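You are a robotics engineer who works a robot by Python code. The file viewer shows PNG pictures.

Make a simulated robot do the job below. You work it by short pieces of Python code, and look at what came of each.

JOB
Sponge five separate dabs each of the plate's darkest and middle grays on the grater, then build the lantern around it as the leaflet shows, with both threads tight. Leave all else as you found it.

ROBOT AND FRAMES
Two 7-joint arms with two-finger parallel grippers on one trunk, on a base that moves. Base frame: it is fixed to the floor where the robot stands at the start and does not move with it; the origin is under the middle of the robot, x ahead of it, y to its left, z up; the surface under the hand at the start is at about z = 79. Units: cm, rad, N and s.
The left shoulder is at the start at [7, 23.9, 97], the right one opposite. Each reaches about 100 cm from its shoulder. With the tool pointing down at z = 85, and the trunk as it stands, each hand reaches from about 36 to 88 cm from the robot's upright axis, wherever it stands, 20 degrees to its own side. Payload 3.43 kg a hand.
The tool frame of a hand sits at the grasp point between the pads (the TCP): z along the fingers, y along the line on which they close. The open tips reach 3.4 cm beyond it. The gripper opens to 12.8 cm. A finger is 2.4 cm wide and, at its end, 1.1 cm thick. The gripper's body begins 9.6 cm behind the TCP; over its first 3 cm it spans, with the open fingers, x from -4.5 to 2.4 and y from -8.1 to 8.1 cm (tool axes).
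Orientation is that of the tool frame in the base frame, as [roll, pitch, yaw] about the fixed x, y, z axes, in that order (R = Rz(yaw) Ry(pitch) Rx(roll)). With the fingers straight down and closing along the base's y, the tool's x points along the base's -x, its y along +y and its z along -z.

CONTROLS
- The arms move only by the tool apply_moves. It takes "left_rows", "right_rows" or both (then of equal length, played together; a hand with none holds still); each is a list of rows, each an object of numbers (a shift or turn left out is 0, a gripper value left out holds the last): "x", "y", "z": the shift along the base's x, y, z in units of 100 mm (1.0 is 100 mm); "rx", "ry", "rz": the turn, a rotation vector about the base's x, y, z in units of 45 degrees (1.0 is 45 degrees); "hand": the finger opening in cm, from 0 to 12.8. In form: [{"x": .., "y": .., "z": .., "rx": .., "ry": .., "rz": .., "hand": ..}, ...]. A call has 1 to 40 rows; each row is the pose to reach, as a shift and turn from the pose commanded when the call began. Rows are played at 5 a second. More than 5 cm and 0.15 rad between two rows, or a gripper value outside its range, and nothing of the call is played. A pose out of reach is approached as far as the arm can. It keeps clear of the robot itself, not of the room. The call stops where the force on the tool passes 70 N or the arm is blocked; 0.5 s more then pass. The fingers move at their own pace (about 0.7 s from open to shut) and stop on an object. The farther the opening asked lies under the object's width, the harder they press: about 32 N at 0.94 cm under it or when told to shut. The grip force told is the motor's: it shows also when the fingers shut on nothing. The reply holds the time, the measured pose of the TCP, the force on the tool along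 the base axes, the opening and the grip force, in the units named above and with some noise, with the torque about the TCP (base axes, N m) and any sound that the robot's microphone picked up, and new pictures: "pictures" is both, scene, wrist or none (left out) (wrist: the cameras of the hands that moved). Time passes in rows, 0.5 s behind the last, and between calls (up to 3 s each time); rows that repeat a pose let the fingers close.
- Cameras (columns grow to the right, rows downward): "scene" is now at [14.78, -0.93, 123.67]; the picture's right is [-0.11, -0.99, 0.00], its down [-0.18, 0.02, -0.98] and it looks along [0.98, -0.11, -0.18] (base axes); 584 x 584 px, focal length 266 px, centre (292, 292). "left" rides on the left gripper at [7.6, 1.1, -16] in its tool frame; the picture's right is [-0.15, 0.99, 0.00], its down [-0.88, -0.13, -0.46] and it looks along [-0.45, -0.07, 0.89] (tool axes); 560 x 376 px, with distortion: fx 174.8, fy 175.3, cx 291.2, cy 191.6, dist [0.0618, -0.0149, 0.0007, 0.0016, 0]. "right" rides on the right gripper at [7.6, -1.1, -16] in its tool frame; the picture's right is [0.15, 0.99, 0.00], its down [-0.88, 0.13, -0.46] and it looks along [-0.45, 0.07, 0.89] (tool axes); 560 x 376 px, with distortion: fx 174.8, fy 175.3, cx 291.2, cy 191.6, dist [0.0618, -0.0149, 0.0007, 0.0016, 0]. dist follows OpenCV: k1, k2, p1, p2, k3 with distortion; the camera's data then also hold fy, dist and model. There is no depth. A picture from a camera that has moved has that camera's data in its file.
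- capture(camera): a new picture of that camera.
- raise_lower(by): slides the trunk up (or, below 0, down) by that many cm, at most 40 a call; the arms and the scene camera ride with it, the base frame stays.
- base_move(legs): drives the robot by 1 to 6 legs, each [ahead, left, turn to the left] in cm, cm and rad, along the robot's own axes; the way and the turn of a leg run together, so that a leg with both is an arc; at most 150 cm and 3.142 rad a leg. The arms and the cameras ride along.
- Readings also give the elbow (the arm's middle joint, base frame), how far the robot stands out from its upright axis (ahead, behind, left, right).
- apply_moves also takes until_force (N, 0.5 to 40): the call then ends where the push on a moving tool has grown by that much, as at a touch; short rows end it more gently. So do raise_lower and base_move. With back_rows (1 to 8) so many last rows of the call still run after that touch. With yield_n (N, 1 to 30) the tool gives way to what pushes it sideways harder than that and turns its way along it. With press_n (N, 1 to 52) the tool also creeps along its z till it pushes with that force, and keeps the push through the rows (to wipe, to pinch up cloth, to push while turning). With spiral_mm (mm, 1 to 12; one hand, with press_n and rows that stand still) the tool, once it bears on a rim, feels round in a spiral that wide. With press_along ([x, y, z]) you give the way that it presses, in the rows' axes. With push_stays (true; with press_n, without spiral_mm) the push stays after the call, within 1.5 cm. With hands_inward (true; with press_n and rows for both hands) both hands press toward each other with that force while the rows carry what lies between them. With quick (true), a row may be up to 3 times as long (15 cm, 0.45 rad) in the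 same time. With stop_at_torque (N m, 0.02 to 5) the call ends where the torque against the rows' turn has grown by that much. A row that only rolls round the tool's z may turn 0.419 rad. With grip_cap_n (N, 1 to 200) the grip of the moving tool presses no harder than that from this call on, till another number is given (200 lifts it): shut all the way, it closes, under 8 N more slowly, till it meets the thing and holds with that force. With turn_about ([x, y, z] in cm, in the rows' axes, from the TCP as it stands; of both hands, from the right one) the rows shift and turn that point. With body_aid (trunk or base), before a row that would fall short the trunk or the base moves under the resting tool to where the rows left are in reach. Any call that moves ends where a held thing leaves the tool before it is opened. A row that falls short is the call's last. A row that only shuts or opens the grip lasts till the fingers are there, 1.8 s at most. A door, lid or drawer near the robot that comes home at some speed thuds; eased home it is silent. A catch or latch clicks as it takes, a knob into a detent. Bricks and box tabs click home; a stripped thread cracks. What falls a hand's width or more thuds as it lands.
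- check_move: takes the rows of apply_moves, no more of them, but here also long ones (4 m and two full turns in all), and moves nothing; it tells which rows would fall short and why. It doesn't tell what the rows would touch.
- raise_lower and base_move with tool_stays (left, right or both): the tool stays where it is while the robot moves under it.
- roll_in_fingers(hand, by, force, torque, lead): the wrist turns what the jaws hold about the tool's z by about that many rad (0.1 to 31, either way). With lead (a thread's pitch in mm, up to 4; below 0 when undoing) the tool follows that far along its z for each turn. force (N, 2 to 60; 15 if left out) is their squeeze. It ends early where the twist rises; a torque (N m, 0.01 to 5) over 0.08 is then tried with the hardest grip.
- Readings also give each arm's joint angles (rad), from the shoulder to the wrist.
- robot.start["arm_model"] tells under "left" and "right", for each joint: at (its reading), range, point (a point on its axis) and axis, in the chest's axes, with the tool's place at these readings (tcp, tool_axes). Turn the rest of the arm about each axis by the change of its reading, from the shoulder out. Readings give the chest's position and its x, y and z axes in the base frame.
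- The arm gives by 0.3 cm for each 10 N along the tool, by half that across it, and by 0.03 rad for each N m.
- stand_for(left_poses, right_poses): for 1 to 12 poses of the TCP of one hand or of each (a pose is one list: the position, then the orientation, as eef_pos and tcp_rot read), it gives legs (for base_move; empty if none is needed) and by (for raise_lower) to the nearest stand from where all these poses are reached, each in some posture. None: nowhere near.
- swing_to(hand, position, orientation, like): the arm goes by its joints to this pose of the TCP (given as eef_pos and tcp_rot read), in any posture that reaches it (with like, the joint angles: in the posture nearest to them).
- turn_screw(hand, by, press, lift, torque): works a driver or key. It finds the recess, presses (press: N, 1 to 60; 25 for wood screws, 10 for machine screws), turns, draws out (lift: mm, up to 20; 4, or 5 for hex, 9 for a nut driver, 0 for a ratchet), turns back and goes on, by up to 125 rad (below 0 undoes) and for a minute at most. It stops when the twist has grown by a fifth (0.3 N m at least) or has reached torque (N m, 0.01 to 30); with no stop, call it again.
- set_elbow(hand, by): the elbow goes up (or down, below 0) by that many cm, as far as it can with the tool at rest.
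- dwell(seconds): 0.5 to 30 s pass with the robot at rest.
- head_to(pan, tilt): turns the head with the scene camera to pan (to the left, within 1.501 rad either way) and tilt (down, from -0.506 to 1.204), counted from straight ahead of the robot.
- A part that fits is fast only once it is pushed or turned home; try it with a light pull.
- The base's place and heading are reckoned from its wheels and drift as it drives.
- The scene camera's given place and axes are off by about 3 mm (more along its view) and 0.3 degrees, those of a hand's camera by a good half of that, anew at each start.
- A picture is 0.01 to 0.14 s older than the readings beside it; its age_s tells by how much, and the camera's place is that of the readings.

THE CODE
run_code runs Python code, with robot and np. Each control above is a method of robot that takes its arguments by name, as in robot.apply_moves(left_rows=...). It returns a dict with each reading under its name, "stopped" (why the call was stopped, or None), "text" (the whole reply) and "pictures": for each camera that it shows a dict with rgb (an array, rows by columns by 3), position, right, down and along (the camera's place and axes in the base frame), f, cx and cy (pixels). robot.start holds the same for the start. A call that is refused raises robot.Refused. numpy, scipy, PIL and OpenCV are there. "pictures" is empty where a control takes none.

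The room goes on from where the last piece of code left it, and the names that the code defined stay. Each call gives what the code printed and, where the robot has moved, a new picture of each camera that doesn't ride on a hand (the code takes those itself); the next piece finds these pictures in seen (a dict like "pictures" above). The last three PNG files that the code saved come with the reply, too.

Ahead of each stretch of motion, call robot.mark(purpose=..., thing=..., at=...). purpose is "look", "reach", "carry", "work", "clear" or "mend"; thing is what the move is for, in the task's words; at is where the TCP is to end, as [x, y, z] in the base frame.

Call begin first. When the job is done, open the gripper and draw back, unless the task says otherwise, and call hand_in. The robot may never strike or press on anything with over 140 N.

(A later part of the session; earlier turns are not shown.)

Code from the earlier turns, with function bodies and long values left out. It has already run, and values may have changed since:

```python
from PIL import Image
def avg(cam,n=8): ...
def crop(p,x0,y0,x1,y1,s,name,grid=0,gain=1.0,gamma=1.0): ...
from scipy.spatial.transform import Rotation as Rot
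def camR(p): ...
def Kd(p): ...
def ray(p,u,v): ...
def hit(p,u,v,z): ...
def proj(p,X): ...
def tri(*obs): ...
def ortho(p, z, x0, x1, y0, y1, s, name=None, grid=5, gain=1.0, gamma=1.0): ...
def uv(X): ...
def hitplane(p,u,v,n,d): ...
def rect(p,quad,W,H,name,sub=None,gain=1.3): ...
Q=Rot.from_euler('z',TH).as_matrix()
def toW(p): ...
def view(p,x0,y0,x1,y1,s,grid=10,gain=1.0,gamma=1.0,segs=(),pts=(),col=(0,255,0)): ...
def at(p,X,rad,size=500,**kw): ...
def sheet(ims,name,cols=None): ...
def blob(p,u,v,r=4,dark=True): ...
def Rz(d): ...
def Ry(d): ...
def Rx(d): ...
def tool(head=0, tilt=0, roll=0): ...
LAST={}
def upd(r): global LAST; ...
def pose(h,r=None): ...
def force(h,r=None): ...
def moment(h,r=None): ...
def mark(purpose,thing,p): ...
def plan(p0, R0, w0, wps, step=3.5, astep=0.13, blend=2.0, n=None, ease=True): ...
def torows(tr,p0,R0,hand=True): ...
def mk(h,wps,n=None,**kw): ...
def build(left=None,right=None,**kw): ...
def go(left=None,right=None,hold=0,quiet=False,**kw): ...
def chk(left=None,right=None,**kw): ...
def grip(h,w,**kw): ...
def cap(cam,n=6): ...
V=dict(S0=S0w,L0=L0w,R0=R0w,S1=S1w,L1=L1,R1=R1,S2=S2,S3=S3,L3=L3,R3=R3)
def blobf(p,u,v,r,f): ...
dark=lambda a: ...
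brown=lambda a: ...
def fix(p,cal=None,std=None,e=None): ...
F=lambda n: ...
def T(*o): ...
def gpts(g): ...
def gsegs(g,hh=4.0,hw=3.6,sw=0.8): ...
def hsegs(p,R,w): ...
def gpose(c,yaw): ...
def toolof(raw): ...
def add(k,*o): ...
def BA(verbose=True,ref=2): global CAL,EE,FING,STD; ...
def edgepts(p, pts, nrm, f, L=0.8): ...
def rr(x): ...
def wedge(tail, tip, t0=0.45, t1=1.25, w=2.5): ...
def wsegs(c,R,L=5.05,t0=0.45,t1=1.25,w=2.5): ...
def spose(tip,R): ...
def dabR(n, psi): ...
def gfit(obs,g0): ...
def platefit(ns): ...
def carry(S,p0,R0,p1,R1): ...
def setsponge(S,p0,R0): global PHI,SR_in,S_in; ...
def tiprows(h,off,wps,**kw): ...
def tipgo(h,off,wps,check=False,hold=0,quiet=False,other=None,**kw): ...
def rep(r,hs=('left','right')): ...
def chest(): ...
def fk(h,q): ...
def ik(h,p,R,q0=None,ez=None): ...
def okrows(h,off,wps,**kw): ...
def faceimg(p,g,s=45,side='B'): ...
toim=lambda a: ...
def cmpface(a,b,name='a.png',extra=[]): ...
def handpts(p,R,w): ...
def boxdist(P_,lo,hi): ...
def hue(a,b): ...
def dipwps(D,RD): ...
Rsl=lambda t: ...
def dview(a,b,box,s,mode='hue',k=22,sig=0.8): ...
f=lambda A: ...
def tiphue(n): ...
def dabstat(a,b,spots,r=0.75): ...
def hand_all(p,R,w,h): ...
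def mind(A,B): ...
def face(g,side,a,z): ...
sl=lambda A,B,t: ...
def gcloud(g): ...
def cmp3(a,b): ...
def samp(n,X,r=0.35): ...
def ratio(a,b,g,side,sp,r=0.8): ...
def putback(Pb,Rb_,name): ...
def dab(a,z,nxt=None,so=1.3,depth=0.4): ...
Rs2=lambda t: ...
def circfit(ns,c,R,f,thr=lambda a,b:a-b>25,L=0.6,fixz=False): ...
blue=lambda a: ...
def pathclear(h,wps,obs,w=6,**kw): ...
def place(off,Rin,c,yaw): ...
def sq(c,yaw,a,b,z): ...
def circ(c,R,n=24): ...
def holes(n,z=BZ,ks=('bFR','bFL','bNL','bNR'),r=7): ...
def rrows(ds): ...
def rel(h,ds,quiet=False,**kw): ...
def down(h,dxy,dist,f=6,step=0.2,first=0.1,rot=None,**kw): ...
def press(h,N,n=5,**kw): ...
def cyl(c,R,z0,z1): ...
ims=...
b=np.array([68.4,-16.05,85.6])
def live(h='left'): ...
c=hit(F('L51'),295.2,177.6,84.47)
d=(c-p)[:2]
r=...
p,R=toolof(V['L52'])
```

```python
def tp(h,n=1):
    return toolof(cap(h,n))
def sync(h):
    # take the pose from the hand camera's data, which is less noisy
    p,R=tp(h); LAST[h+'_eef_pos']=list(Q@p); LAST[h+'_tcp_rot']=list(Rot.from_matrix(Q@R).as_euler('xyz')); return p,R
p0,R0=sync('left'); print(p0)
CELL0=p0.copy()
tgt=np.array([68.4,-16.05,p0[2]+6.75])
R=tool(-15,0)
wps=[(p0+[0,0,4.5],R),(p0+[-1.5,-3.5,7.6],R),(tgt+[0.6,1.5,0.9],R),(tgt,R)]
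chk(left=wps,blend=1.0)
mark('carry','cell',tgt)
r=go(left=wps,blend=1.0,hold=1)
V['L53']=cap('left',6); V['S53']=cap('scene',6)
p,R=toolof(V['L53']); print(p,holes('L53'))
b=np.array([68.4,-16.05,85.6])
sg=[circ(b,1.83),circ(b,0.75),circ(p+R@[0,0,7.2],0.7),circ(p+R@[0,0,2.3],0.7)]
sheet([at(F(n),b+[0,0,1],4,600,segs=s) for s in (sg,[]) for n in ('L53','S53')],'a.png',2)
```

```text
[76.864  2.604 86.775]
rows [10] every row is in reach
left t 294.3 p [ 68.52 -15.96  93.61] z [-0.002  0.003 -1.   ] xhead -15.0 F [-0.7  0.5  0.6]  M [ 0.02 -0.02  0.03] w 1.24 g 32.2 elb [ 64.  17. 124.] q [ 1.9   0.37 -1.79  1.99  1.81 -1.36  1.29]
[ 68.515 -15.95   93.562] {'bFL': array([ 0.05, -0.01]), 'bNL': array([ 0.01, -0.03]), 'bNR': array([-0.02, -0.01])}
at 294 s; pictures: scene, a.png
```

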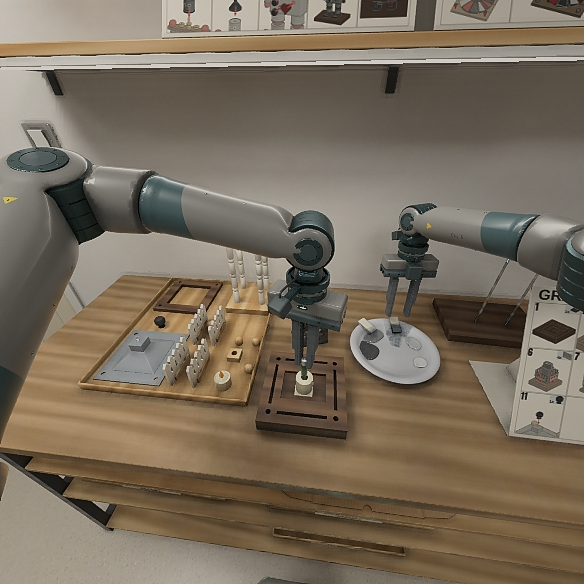

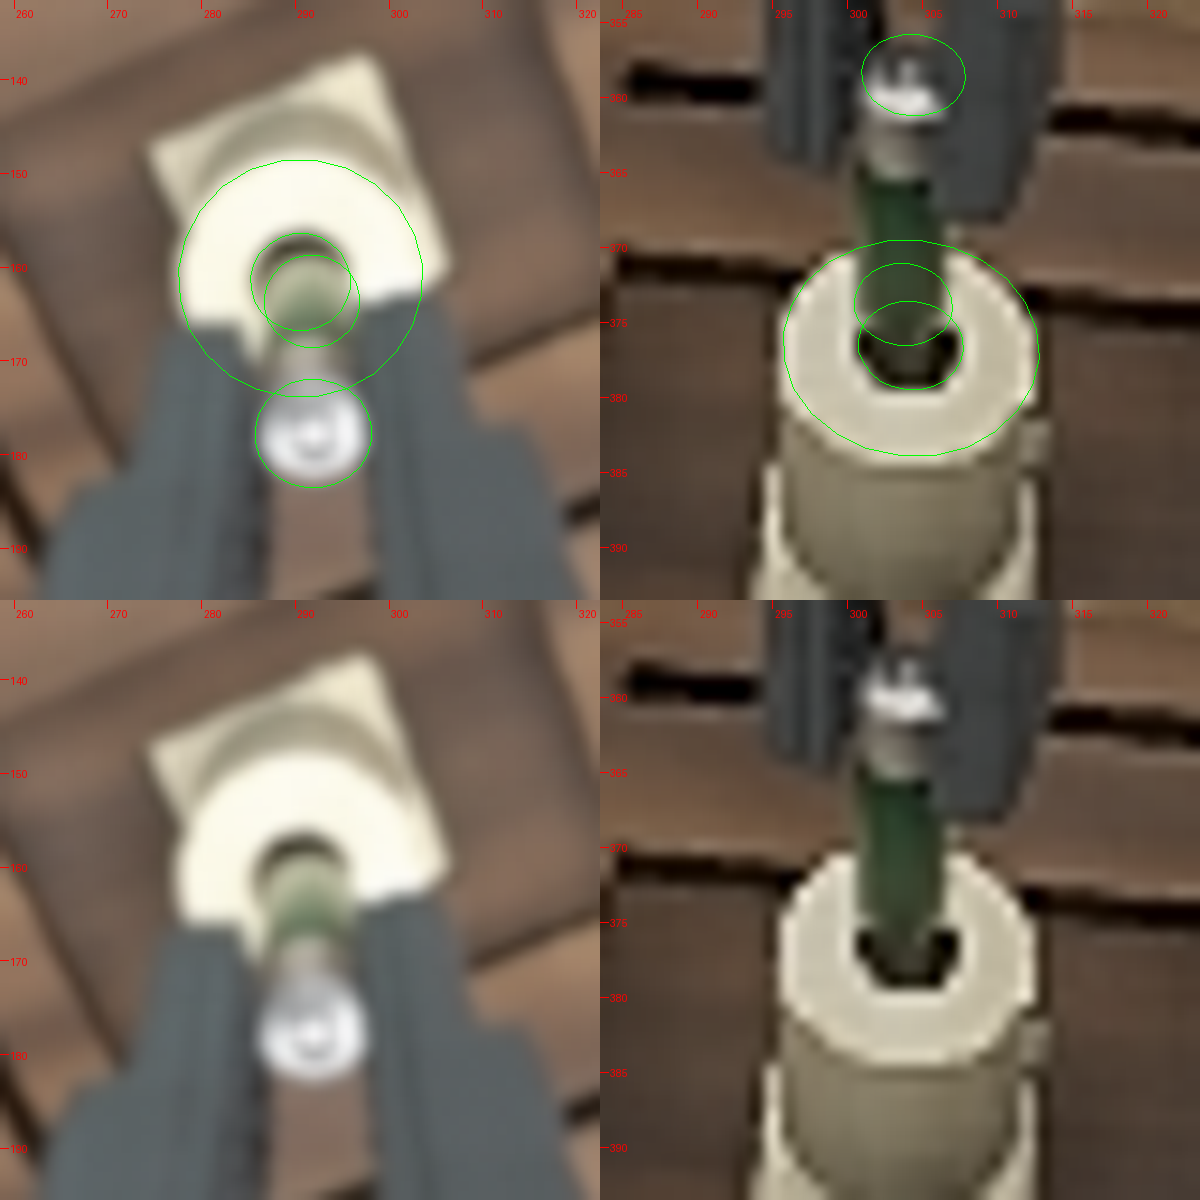

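```python
mark('carry','cell',[68.4,-16.03,89.0])
r=down('left',(-0.12,-0.07),4.55,f=5,step=0.35,first=0.15)
print(tp('left')[0])
V['L54']=cap('left',4); V['S54']=cap('scene',4)
sheet([at(F(n),b+[0,0,1],4,600) for n in ('L54','S54')],'a.png',2)
```

```text
left t 297.5 p [ 68.39 -15.96  88.97] z [-0.002  0.003 -1.   ] xhead -15.0 F [-0.6 -0.2  0.1]  M [ 0.04 -0.01 -0.02] w 1.24 g 32.0 elb [ 65.  17. 121.] q [ 1.83  0.36 -1.84  2.    1.72 -1.32  1.33]
[ 68.285 -16.126  88.953]
at 298 s; pictures: scene, a.png
```

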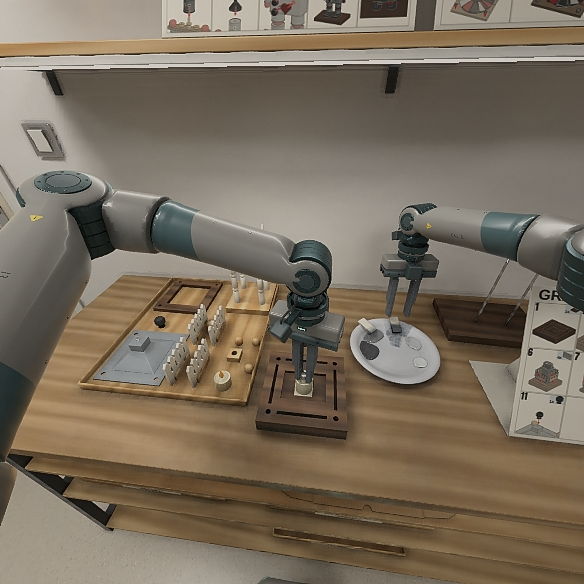

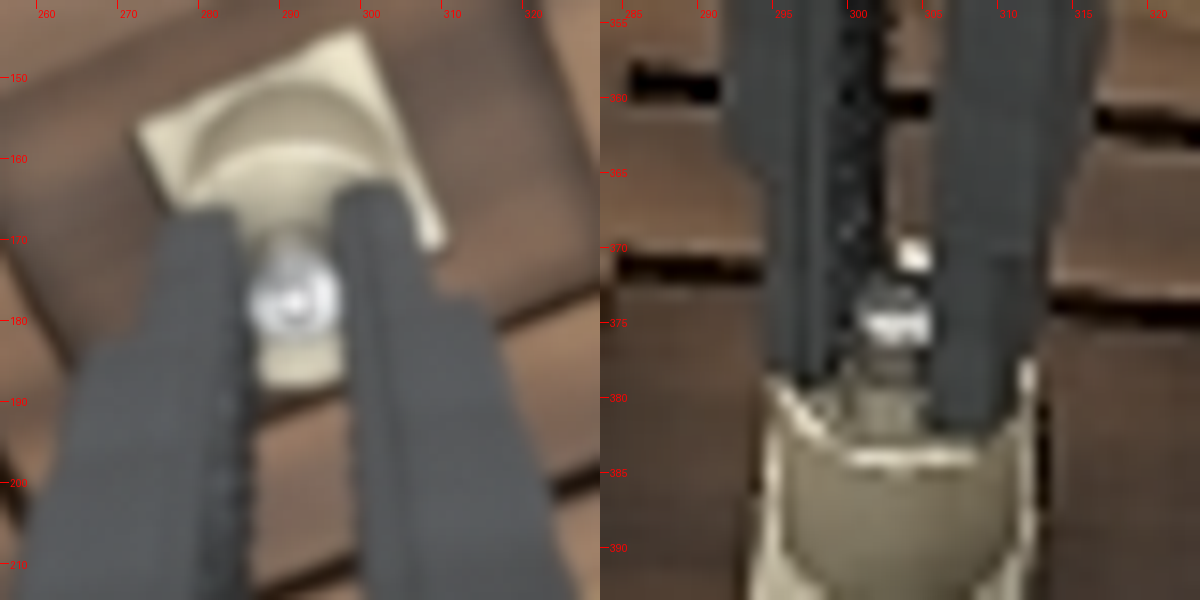

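```python
ims=[Image.fromarray(V[n]['rgb'].astype(np.uint8)).resize((450,int(450*V[n]['rgb'].shape[0]/V[n]['rgb'].shape[1]))) for n in ('S0','S1','S2','S3','S4','S5','R0','R1','R3','R4','R6','R7')]
sheet(ims,'a.png',4)
x=circfit(['L50','S50','L44','L1'],[68.55,2.84,82.47],1.87,lambda a:a[...,2])
```

```text
circle [68.51  2.83 82.44  1.85] res 0.037 {'L50': 48, 'S50': 45, 'L44': 0, 'L1': 48}
at 298 s; pictures: a.png
```

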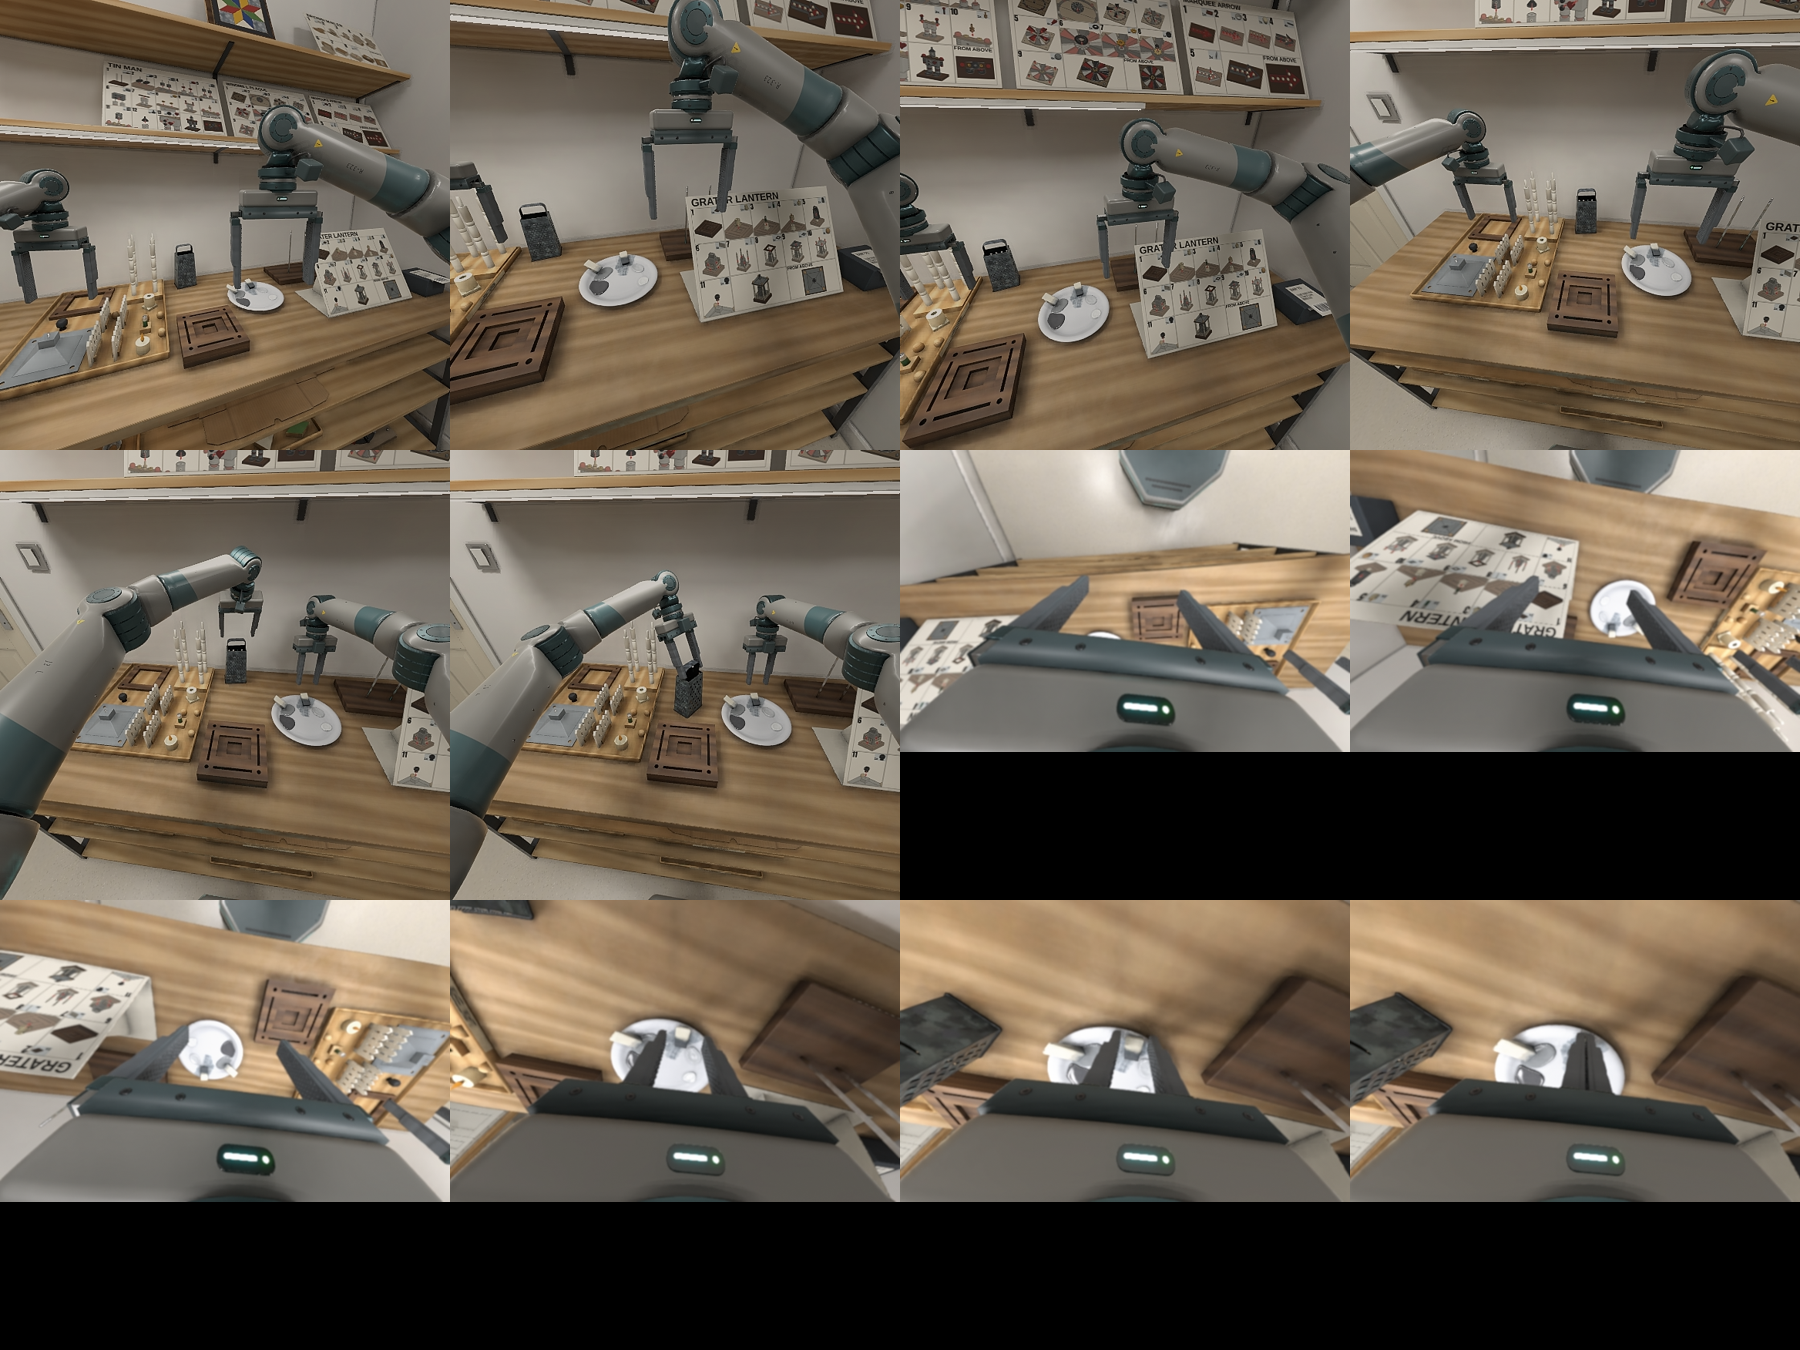

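```python
view(F('S1'),300,235,520,420,8,grid=0,gain=1.4).save('a.png')
view(F('S2'),295,290,500,465,8,grid=0,gain=1.4).save('b.png')
view(F('R1'),0,60,300,250,6,grid=0).rotate(180).save('c.png')
```

```text
at 298 s; pictures: a.png, b.png, c.png
```

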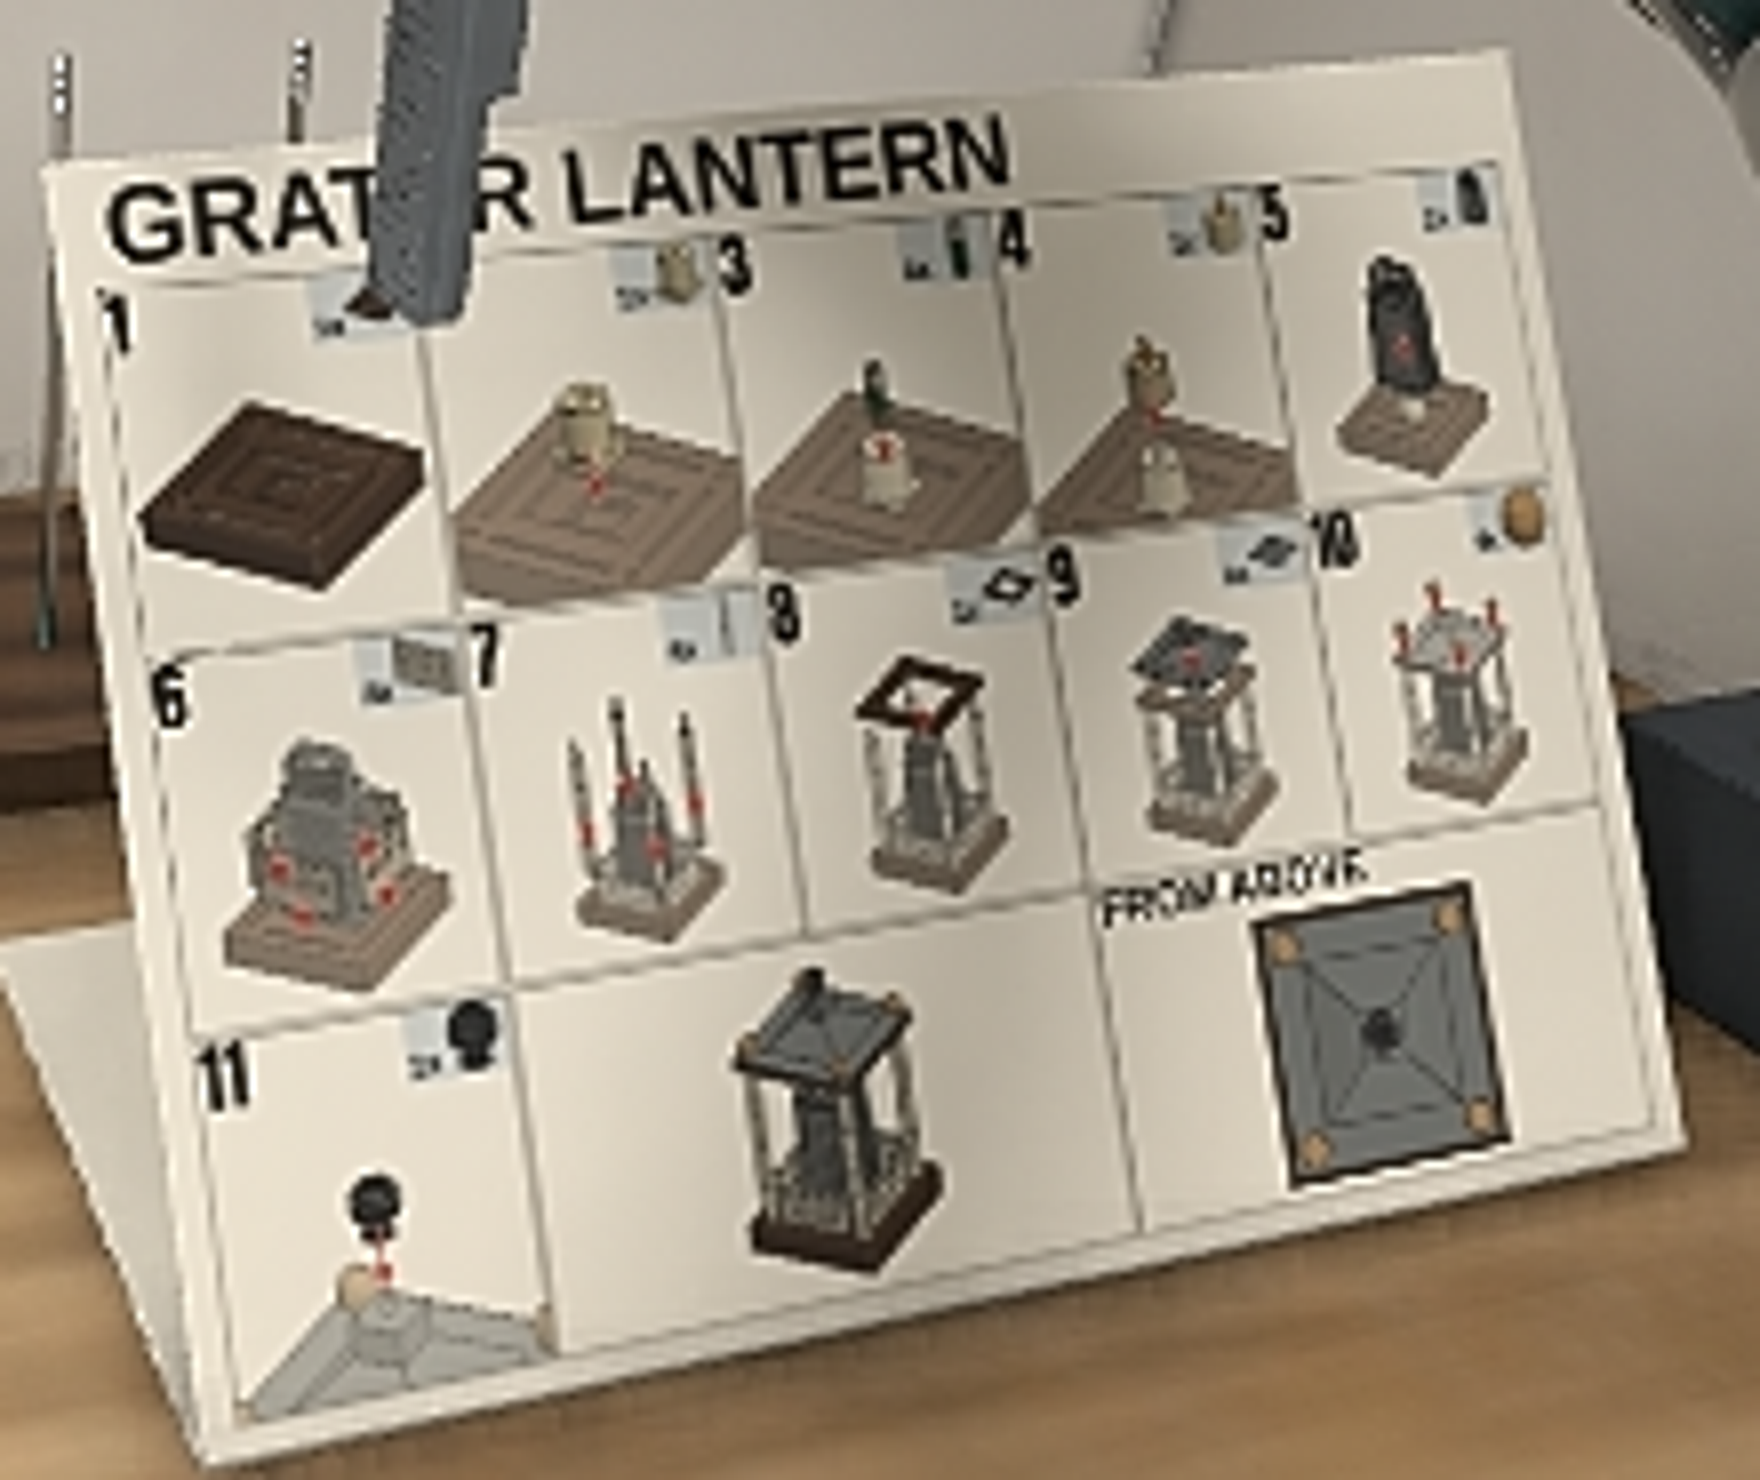

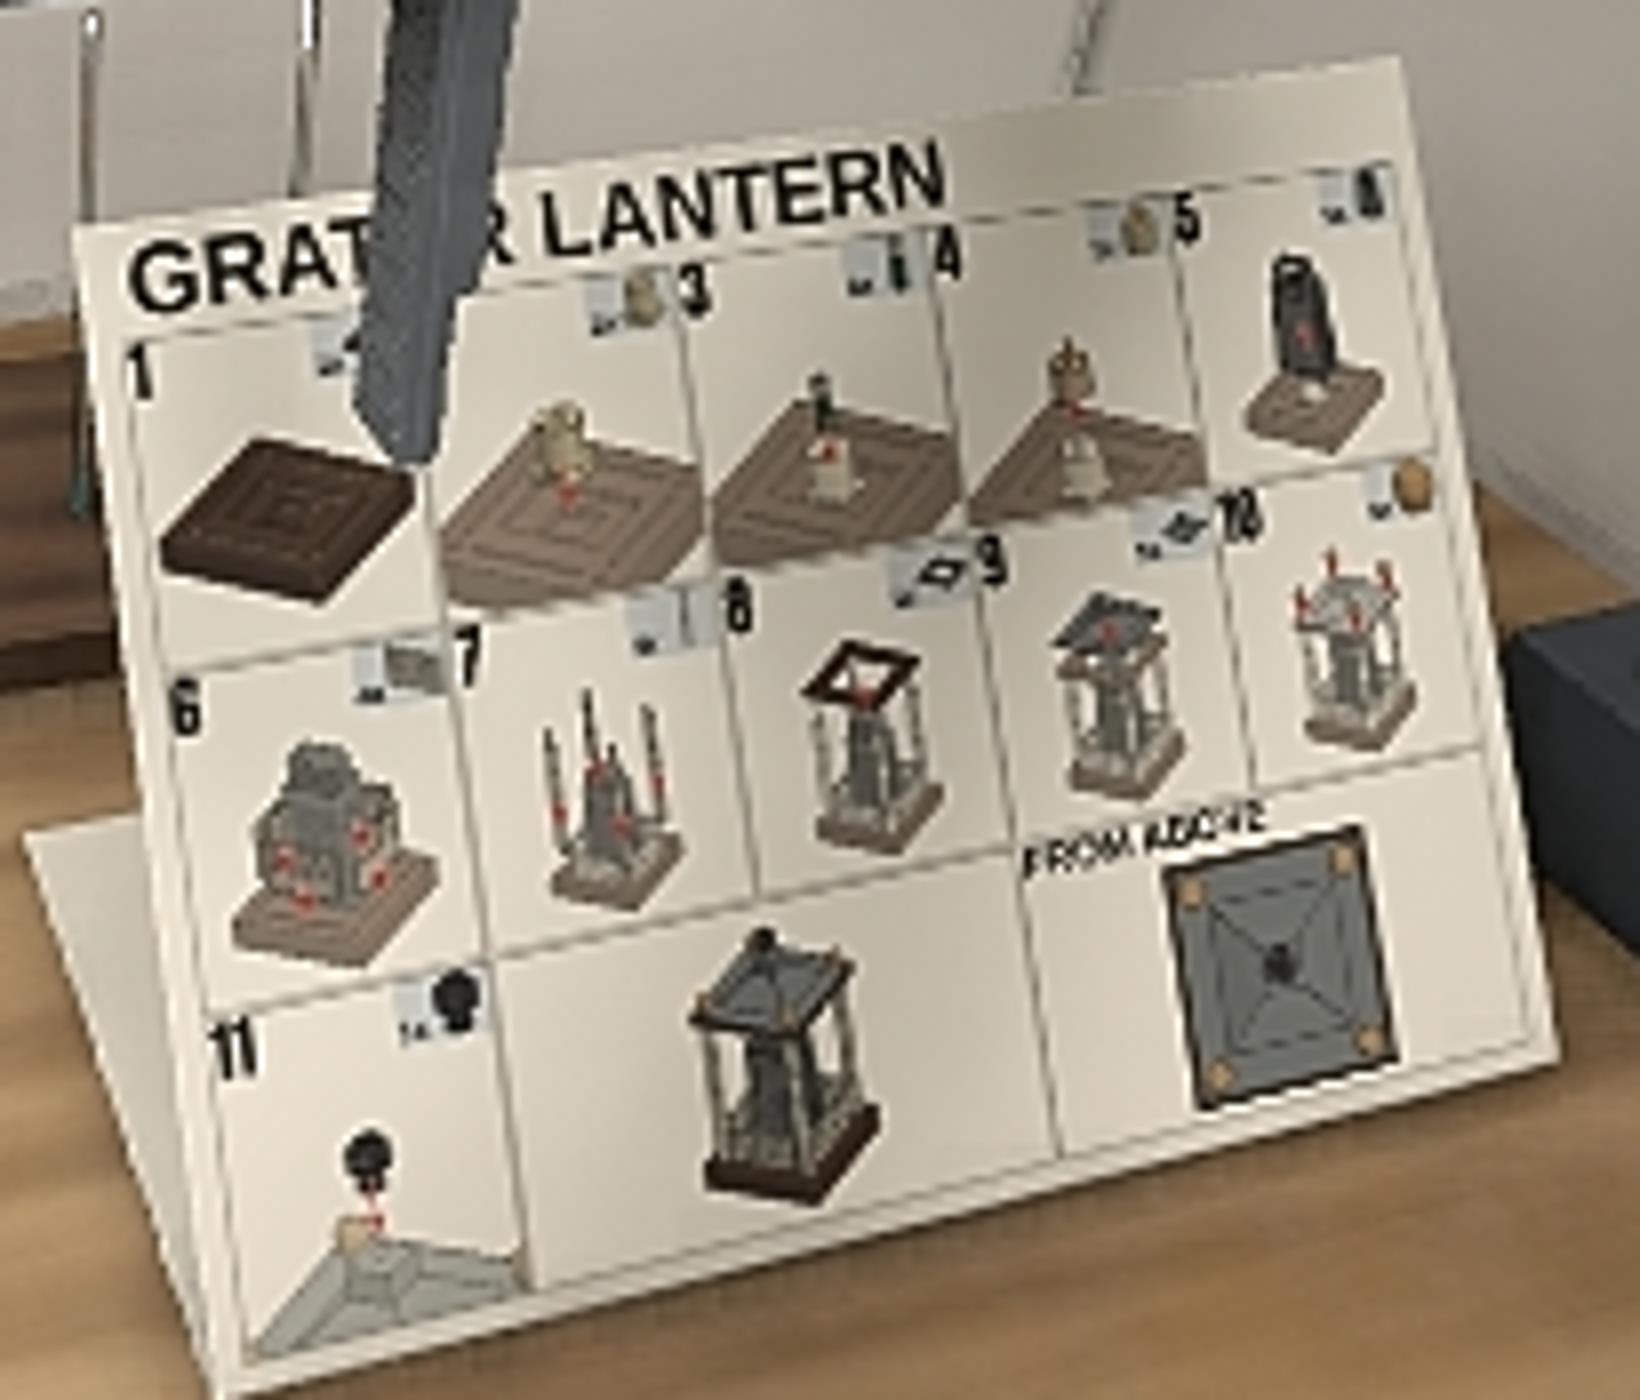

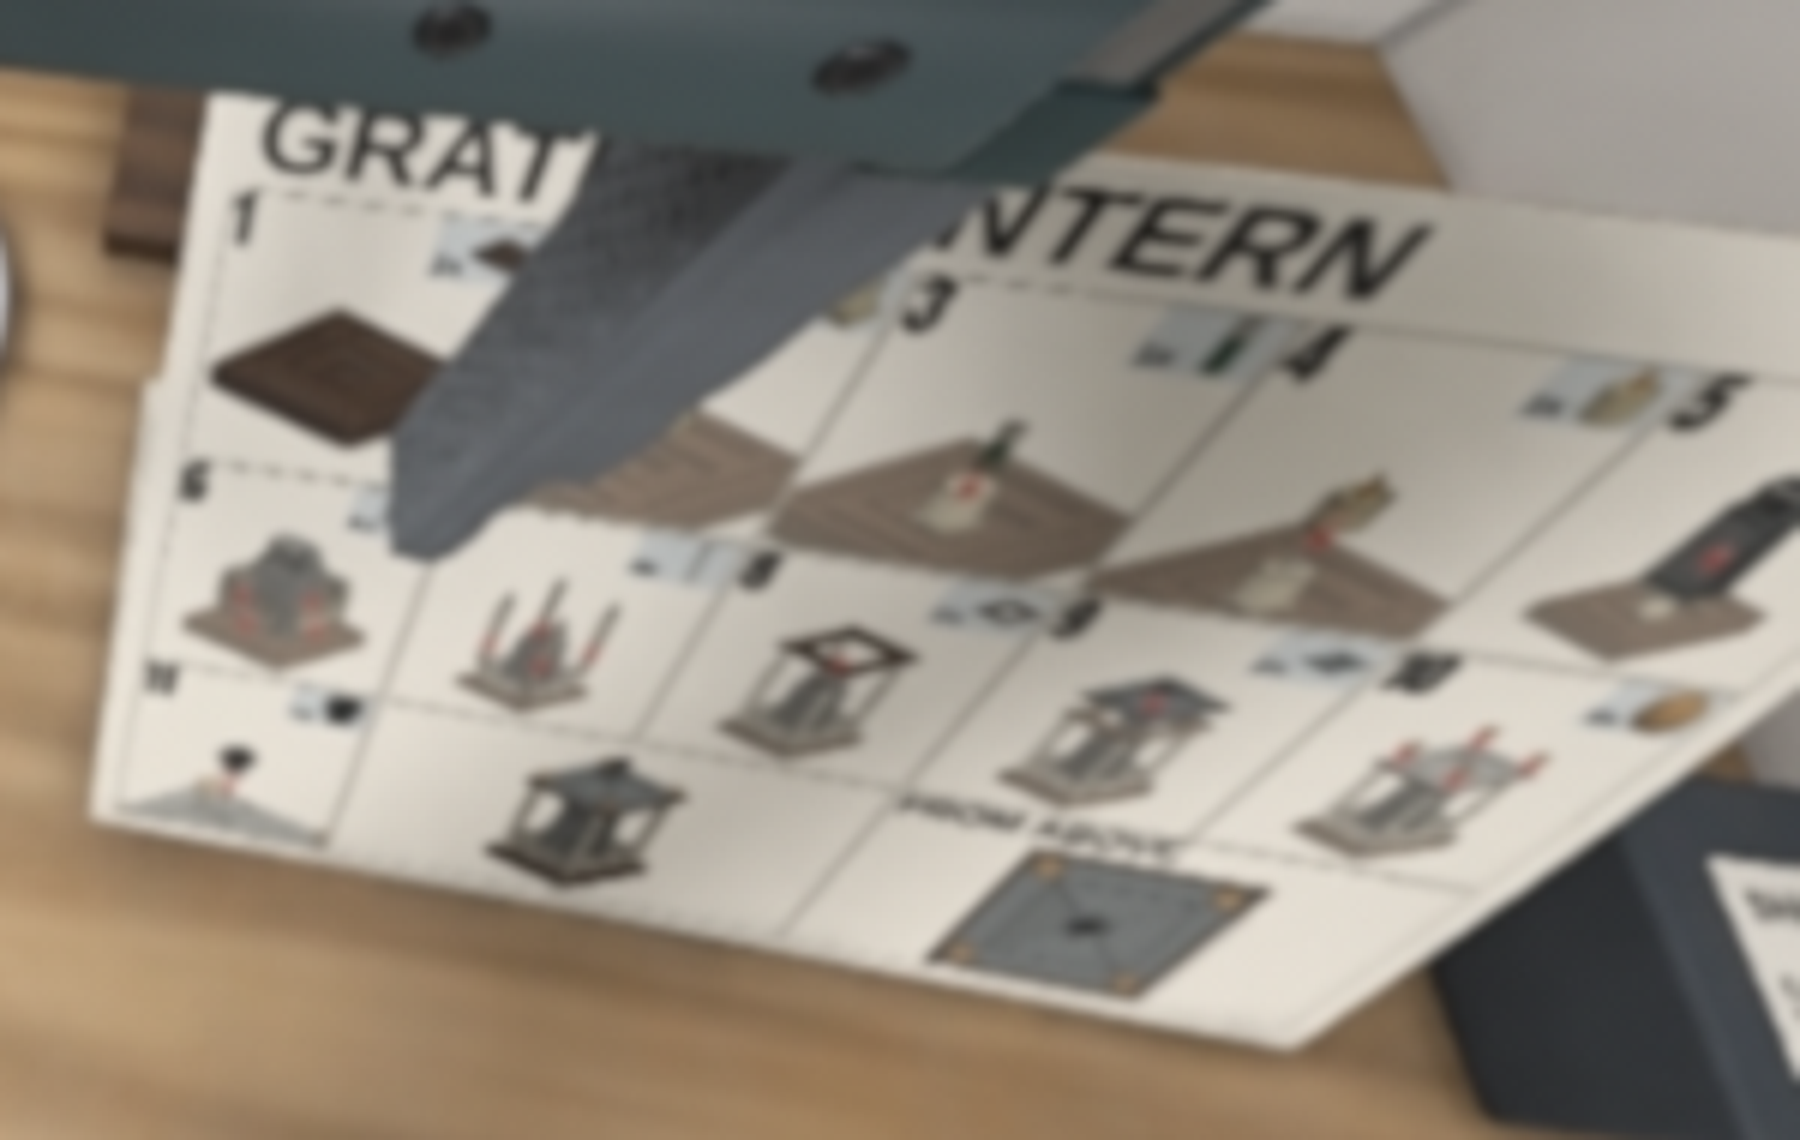

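```python
am=robot.start['arm_model']
print([ (j['range']) for j in am['left']['joints']] if isinstance(am['left'],dict) and 'joints' in am['left'] else am['left'])
for hd in (-150,-100,-15,45,75,100,130):
    print(hd, ik('left',np.array([68.4,-16,90]),tool(hd,0)), ik('left',np.array([68.5,2.8,84]),tool(hd,0)))
ortho(F('L50'),80.5,60,92,-8,22,28,'a.png',grid=2)
```

```text
{'at': [1.92859, 0.73094, -1.4118, 1.33867, 1.75388, -2.01167, 0.67143], 'range': [[-1.15192, 2.96706], [-0.40143, 2.56563], [-2.56563, 2.56563], [0.03491, 2.51327], [-2.86234, 2.86234], [-2.00713, 2.00713], [-3.00197, 3.00197]], 'point': [[6.59, 16.27, 0.07], [6.59, 23.88, 0.08], [15.53, 32.46, 3.47], [38.24, 50.08, 12.64], [47.63, 46.7, 17.84], [63.78, 33.83, 27.72], [63.82, 33.83, 22.22]], 'axis': [[0.0, -1.0, -0.0006], [-0.3541, -0.0006, 0.9352], [-0.6963, -0.6675, -0.2641], [0.4486, -0.1174, -0.886], [-0.7055, 0.5621, -0.4316], [-0.6212, -0.7836, -0.0051], [-0.0074, -0.0007, 1.0]], 'slides': [False, False, False, False, False, False, False], 'tcp': [63.96, 33.85, 4.12], 'tool_axes': [[-1.0, -0.001, -0.0074], [-0.0011, 1.0, 0.0007], [0.0074, 0.0007, -1.0]]}
-150 (array([ 1.76,  0.38, -1.73,  1.99,  1.7 , -1.42, -1.03]), array([ 66.,  17., 118.]), array([ 68., -16., 114.]), np.float64(0.0)) (array([ 1.79,  0.8 , -1.96,  2.13,  1.58, -1.29, -1.32]), array([ 57.,  33., 117.]), array([ 69.,   3., 108.]), np.float64(0.0))
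-100 (array([ 1.78,  0.38, -1.76,  1.99,  1.71, -1.39, -0.17]), array([ 65.,  17., 119.]), array([ 68., -16., 114.]), np.float64(0.0)) (array([ 1.79,  0.8 , -1.97,  2.13,  1.58, -1.29, -0.45]), array([ 57.,  33., 117.]), array([ 68.,   3., 108.]), np.float64(0.0))
-15 (array([ 1.84,  0.37, -1.83,  1.99,  1.74, -1.33,  1.31]), array([ 65.,  17., 121.]), array([ 68., -16., 114.]), np.float64(0.0)) (array([ 1.8 ,  0.8 , -1.97,  2.13,  1.58, -1.29,  1.04]), array([ 57.,  33., 117.]), array([ 68.,   3., 108.]), np.float64(0.0))
45 (array([ 1.9 ,  0.35, -1.9 ,  1.99,  1.78, -1.25,  2.34]), array([ 65.,  16., 123.]), array([ 68., -16., 114.]), np.float64(0.0)) (array([ 1.8 ,  0.8 , -1.97,  2.13,  1.58, -1.29,  2.08]), array([ 57.,  33., 117.]), array([ 69.,   3., 108.]), np.float64(0.0))
75 (array([ 1.95,  0.33, -1.96,  1.99,  1.81, -1.2 ,  2.85]), array([ 64.,  16., 125.]), array([ 68., -16., 114.]), np.float64(0.0)) (array([ 1.8 ,  0.8 , -1.98,  2.13,  1.58, -1.28,  2.61]), array([ 57.,  33., 117.]), array([ 69.,   3., 108.]), np.float64(0.0))
100 (array([ 2.  ,  0.31, -2.03,  1.99,  1.84, -1.13,  3.27]), array([ 64.,  15., 127.]), array([ 68., -16., 114.]), np.float64(0.0)) (array([ 1.8 ,  0.8 , -1.98,  2.13,  1.58, -1.28,  3.04]), array([ 57.,  33., 117.]), array([ 69.,   3., 108.]), np.float64(0.0))
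130 (array([ 2.42, -0.09, -2.62,  1.99,  2.59, -0.54,  3.21]), array([ 55.,  -1., 141.]), array([ 68., -16., 114.]), np.float64(0.0)) (array([ 1.8 ,  0.8 , -1.98,  2.13,  1.58, -1.28,  3.57]), array([ 57.,  33., 117.]), array([ 69.,   3., 108.]), np.float64(0.0))
at 298 s; pictures: a.png
```

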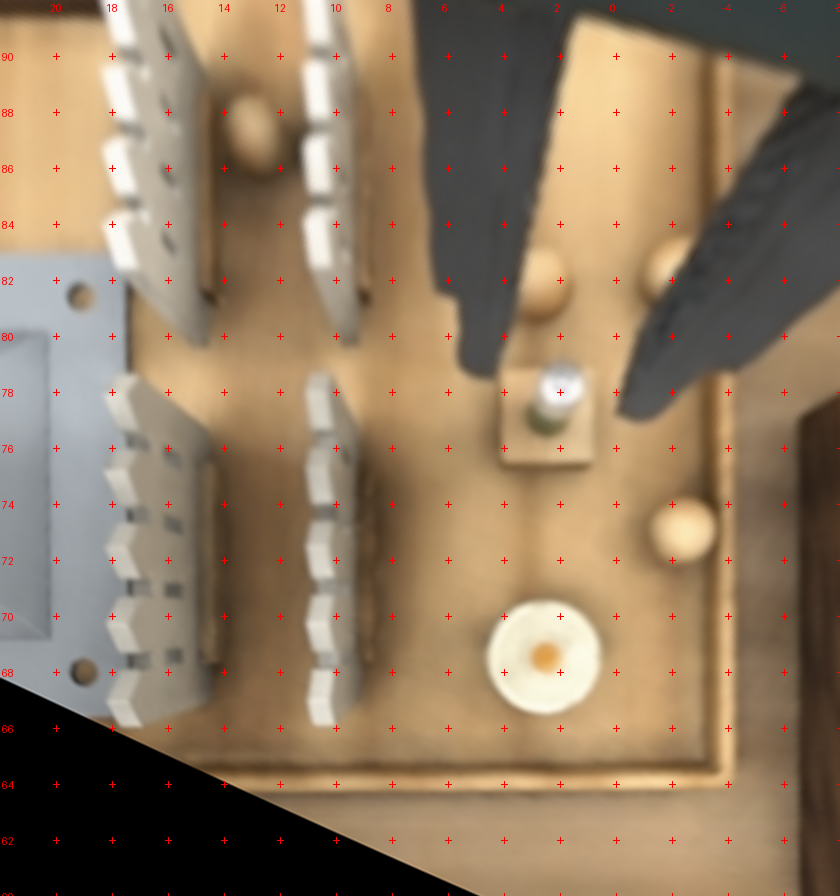

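```python
mark('clear','cell',[68.3,-16.1,91.5])
r=rel('left',[(0,0,0.03,{'hand':2.2}),(0,0,0.05,{'hand':2.4})],quiet=True)
p0,R0=sync('left')
CAP=np.array([68.51,2.83,82.44])
tgt=np.r_[CAP[:2],87.2]; R=tool(0,0)
wps=[(p0+[0,0,3.0],R0,3.0),(np.array([68.4,-8,92.3]),tool(-7,0),5.0),(tgt+[0,-0.5,3.2],R,5.6),(tgt,R,5.6)]
mark('reach','candle cap',np.r_[CAP[:2],84.0])
r=go(left=wps,blend=1.2,hold=1)
V['L55']=cap('left',6); V['S55']=cap('scene',6)
p,R=toolof(V['L55']); print(p,R[:,2],holes('L55'))
x=circfit(['L55'],CAP,1.85,lambda a:a[...,2],fixz=True)
sheet([at(F('L55'),CAP,4,600,segs=[circ(x[:3],x[3])]),at(F('S55'),b,4,600),at(F('L55'),b,4,600)],'a.png',3)
```

```text
left t 302.5 p [68.35  2.82 87.39] z [ 0.001 -0.006 -1.   ] xhead -0.1 F [-0.6 -1.7  0. ]  M [-0.03  0.02  0.03] w 5.56 g 0.0 elb [ 56.  34. 119.] q [ 1.86  0.82 -1.93  2.15  1.65 -1.34  1.29]
[68.514  2.972 87.439] [ 0.    -0.005 -1.   ] {'bFR': array([ 0.12, -0.06]), 'bFL': array([ 0.08, -0.  ]), 'bNL': array([ 0.01, -0.05]), 'bNR': array([ 0.06, -0.08])}
circle [68.57  2.87 82.44  1.83] res 0.016 {'L55': 48}
at 303 s; pictures: scene, a.png
```

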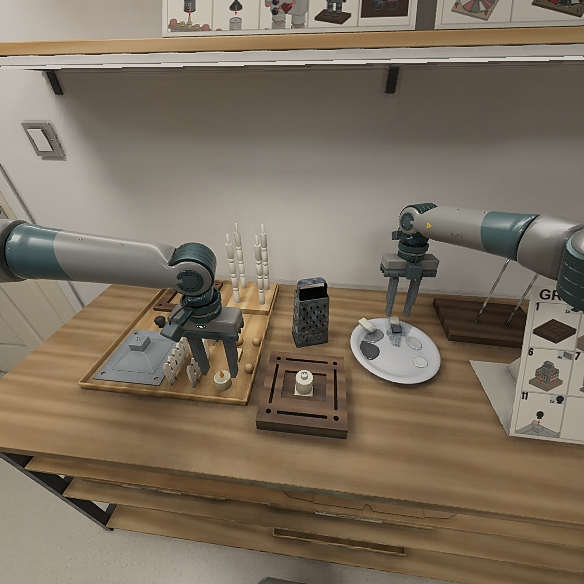

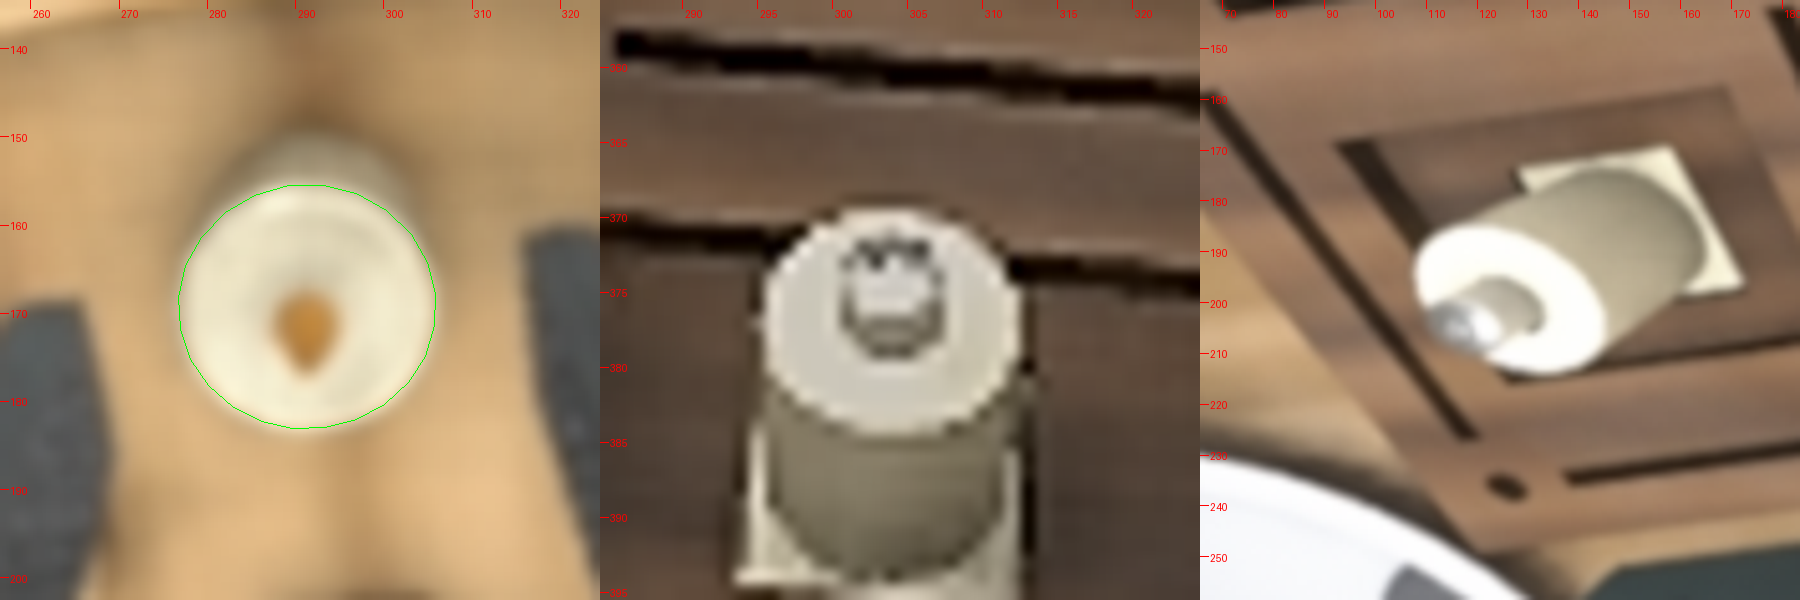

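```python
print(T(('L55',117,205),('S55',303.7,372.5)))
d=(x[:2]-p[:2]-R[:2,2]*5); print(d)
dz=84.05-p[2]
r=rel('left',[(d[0]*.7,d[1]*.7,dz*0.35),(d[0],d[1],dz*0.8),(d[0],d[1],dz,{'hand':5.0}),(d[0],d[1],dz,{'hand':4.2}),(d[0],d[1],dz,{'hand':0}),(d[0],d[1],dz),(d[0],d[1],dz),(d[0],d[1],dz)])
V['L56']=cap('left',6)
p,R=toolof(V['L56']); print(p,R[:,2])
x=circfit(['L56'],CAP,1.85,lambda a:a[...,2],fixz=True)
print(R.T@(x[:3]-p))
sheet([at(F('L56'),CAP,4,600,segs=[circ(x[:3],x[3]),[p+R@[0,0,z] for z in (-0.85,1.6)]])],'a.png')
```

```text
(array([ 68.31, -15.82,  86.85]), [[-0.1, 0.5], [-0.1, 0.3]])
[ 0.049 -0.071]
left t 305.0 p [68.35  2.97 84.03] z [-0.004 -0.005 -1.   ] xhead -0.1 F [-0.2 -0.4 -0.3] Fm [-0.15 -0.02 -0.11] M [-0.01 -0.02 -0.04] w 3.62 g 32.2 elb [ 56.  33. 117.] q [ 1.8   0.81 -1.96  2.14  1.58 -1.29  1.3 ]
[68.425  2.96  84.058] [-0.004 -0.004 -1.   ]
circle [68.45  2.95 82.44  1.85] res 0.026 {'L56': 48}
[-0.031 -0.002  1.618]
at 305 s; pictures: scene, a.png
```

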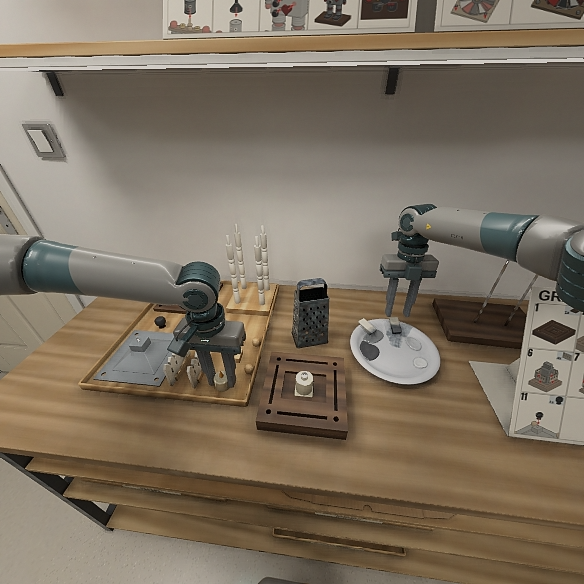

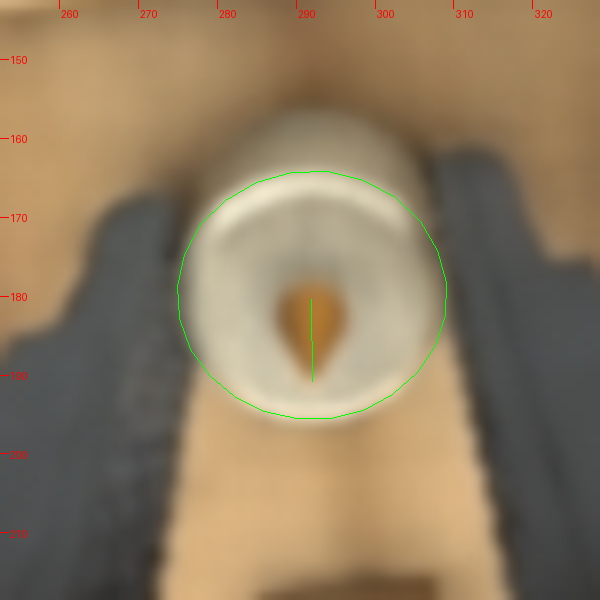

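```python
xb=circfit(['L55','S55'],[68.35,-15.9,85.6],1.85,lambda a:a[...,2])
p0,R0=sync('left')
R=tool(60,0); tgt=np.r_[xb[:2],92.0]
wps=[(p0+[0,-0.3,4.5],tool(5,0)),(np.array([68.4,-5,92.5]),tool(30,0)),(tgt+[0,1.2,1.2],tool(58,0)),(tgt,R)]
chk(left=wps,blend=1.2)
mark('carry','candle cap',tgt-[0,0,1.6])
r=go(left=wps,blend=1.2,hold=1)
V['L57']=cap('left',6); V['S57']=cap('scene',6)
p,R=toolof(V['L57']); print(p,R[:,2],holes('L57'))
b=xb[:3]
sg=[circ(b,1.88),circ(b+[0,0,1.25],0.7),circ(p+R@[0,0,4.5],1.88),circ(p+R@[0,0,1.62],1.88)]
sheet([at(F(n),b+[0,0,2],4.5,600,segs=s) for s in (sg,[]) for n in ('L57','S57')],'a.png',2)
```

```text
circle [ 68.35 -15.94  85.5    1.86] res 0.036 {'L55': 48, 'S55': 48}
rows [11] every row is in reach
left t 308.1 p [ 68.34 -16.05  91.78] z [-0.001  0.004 -1.   ] xhead 59.7 F [ 0.6 -0.9  0. ]  M [-0.04  0.05 -0.02] w 3.62 g 32.4 elb [ 64.  16. 125.] q [ 1.93  0.35 -1.88  1.99  1.82 -1.28  2.59]
[ 68.426 -16.049  91.773] [-0.004  0.003 -1.   ] {'bFR': array([-0.03, -0.08]), 'bFL': array([0.01, 0.01]), 'bNL': array([-0.02, -0.02]), 'bNR': array([-0.02, -0.07])}
at 308 s; pictures: scene, a.png
```

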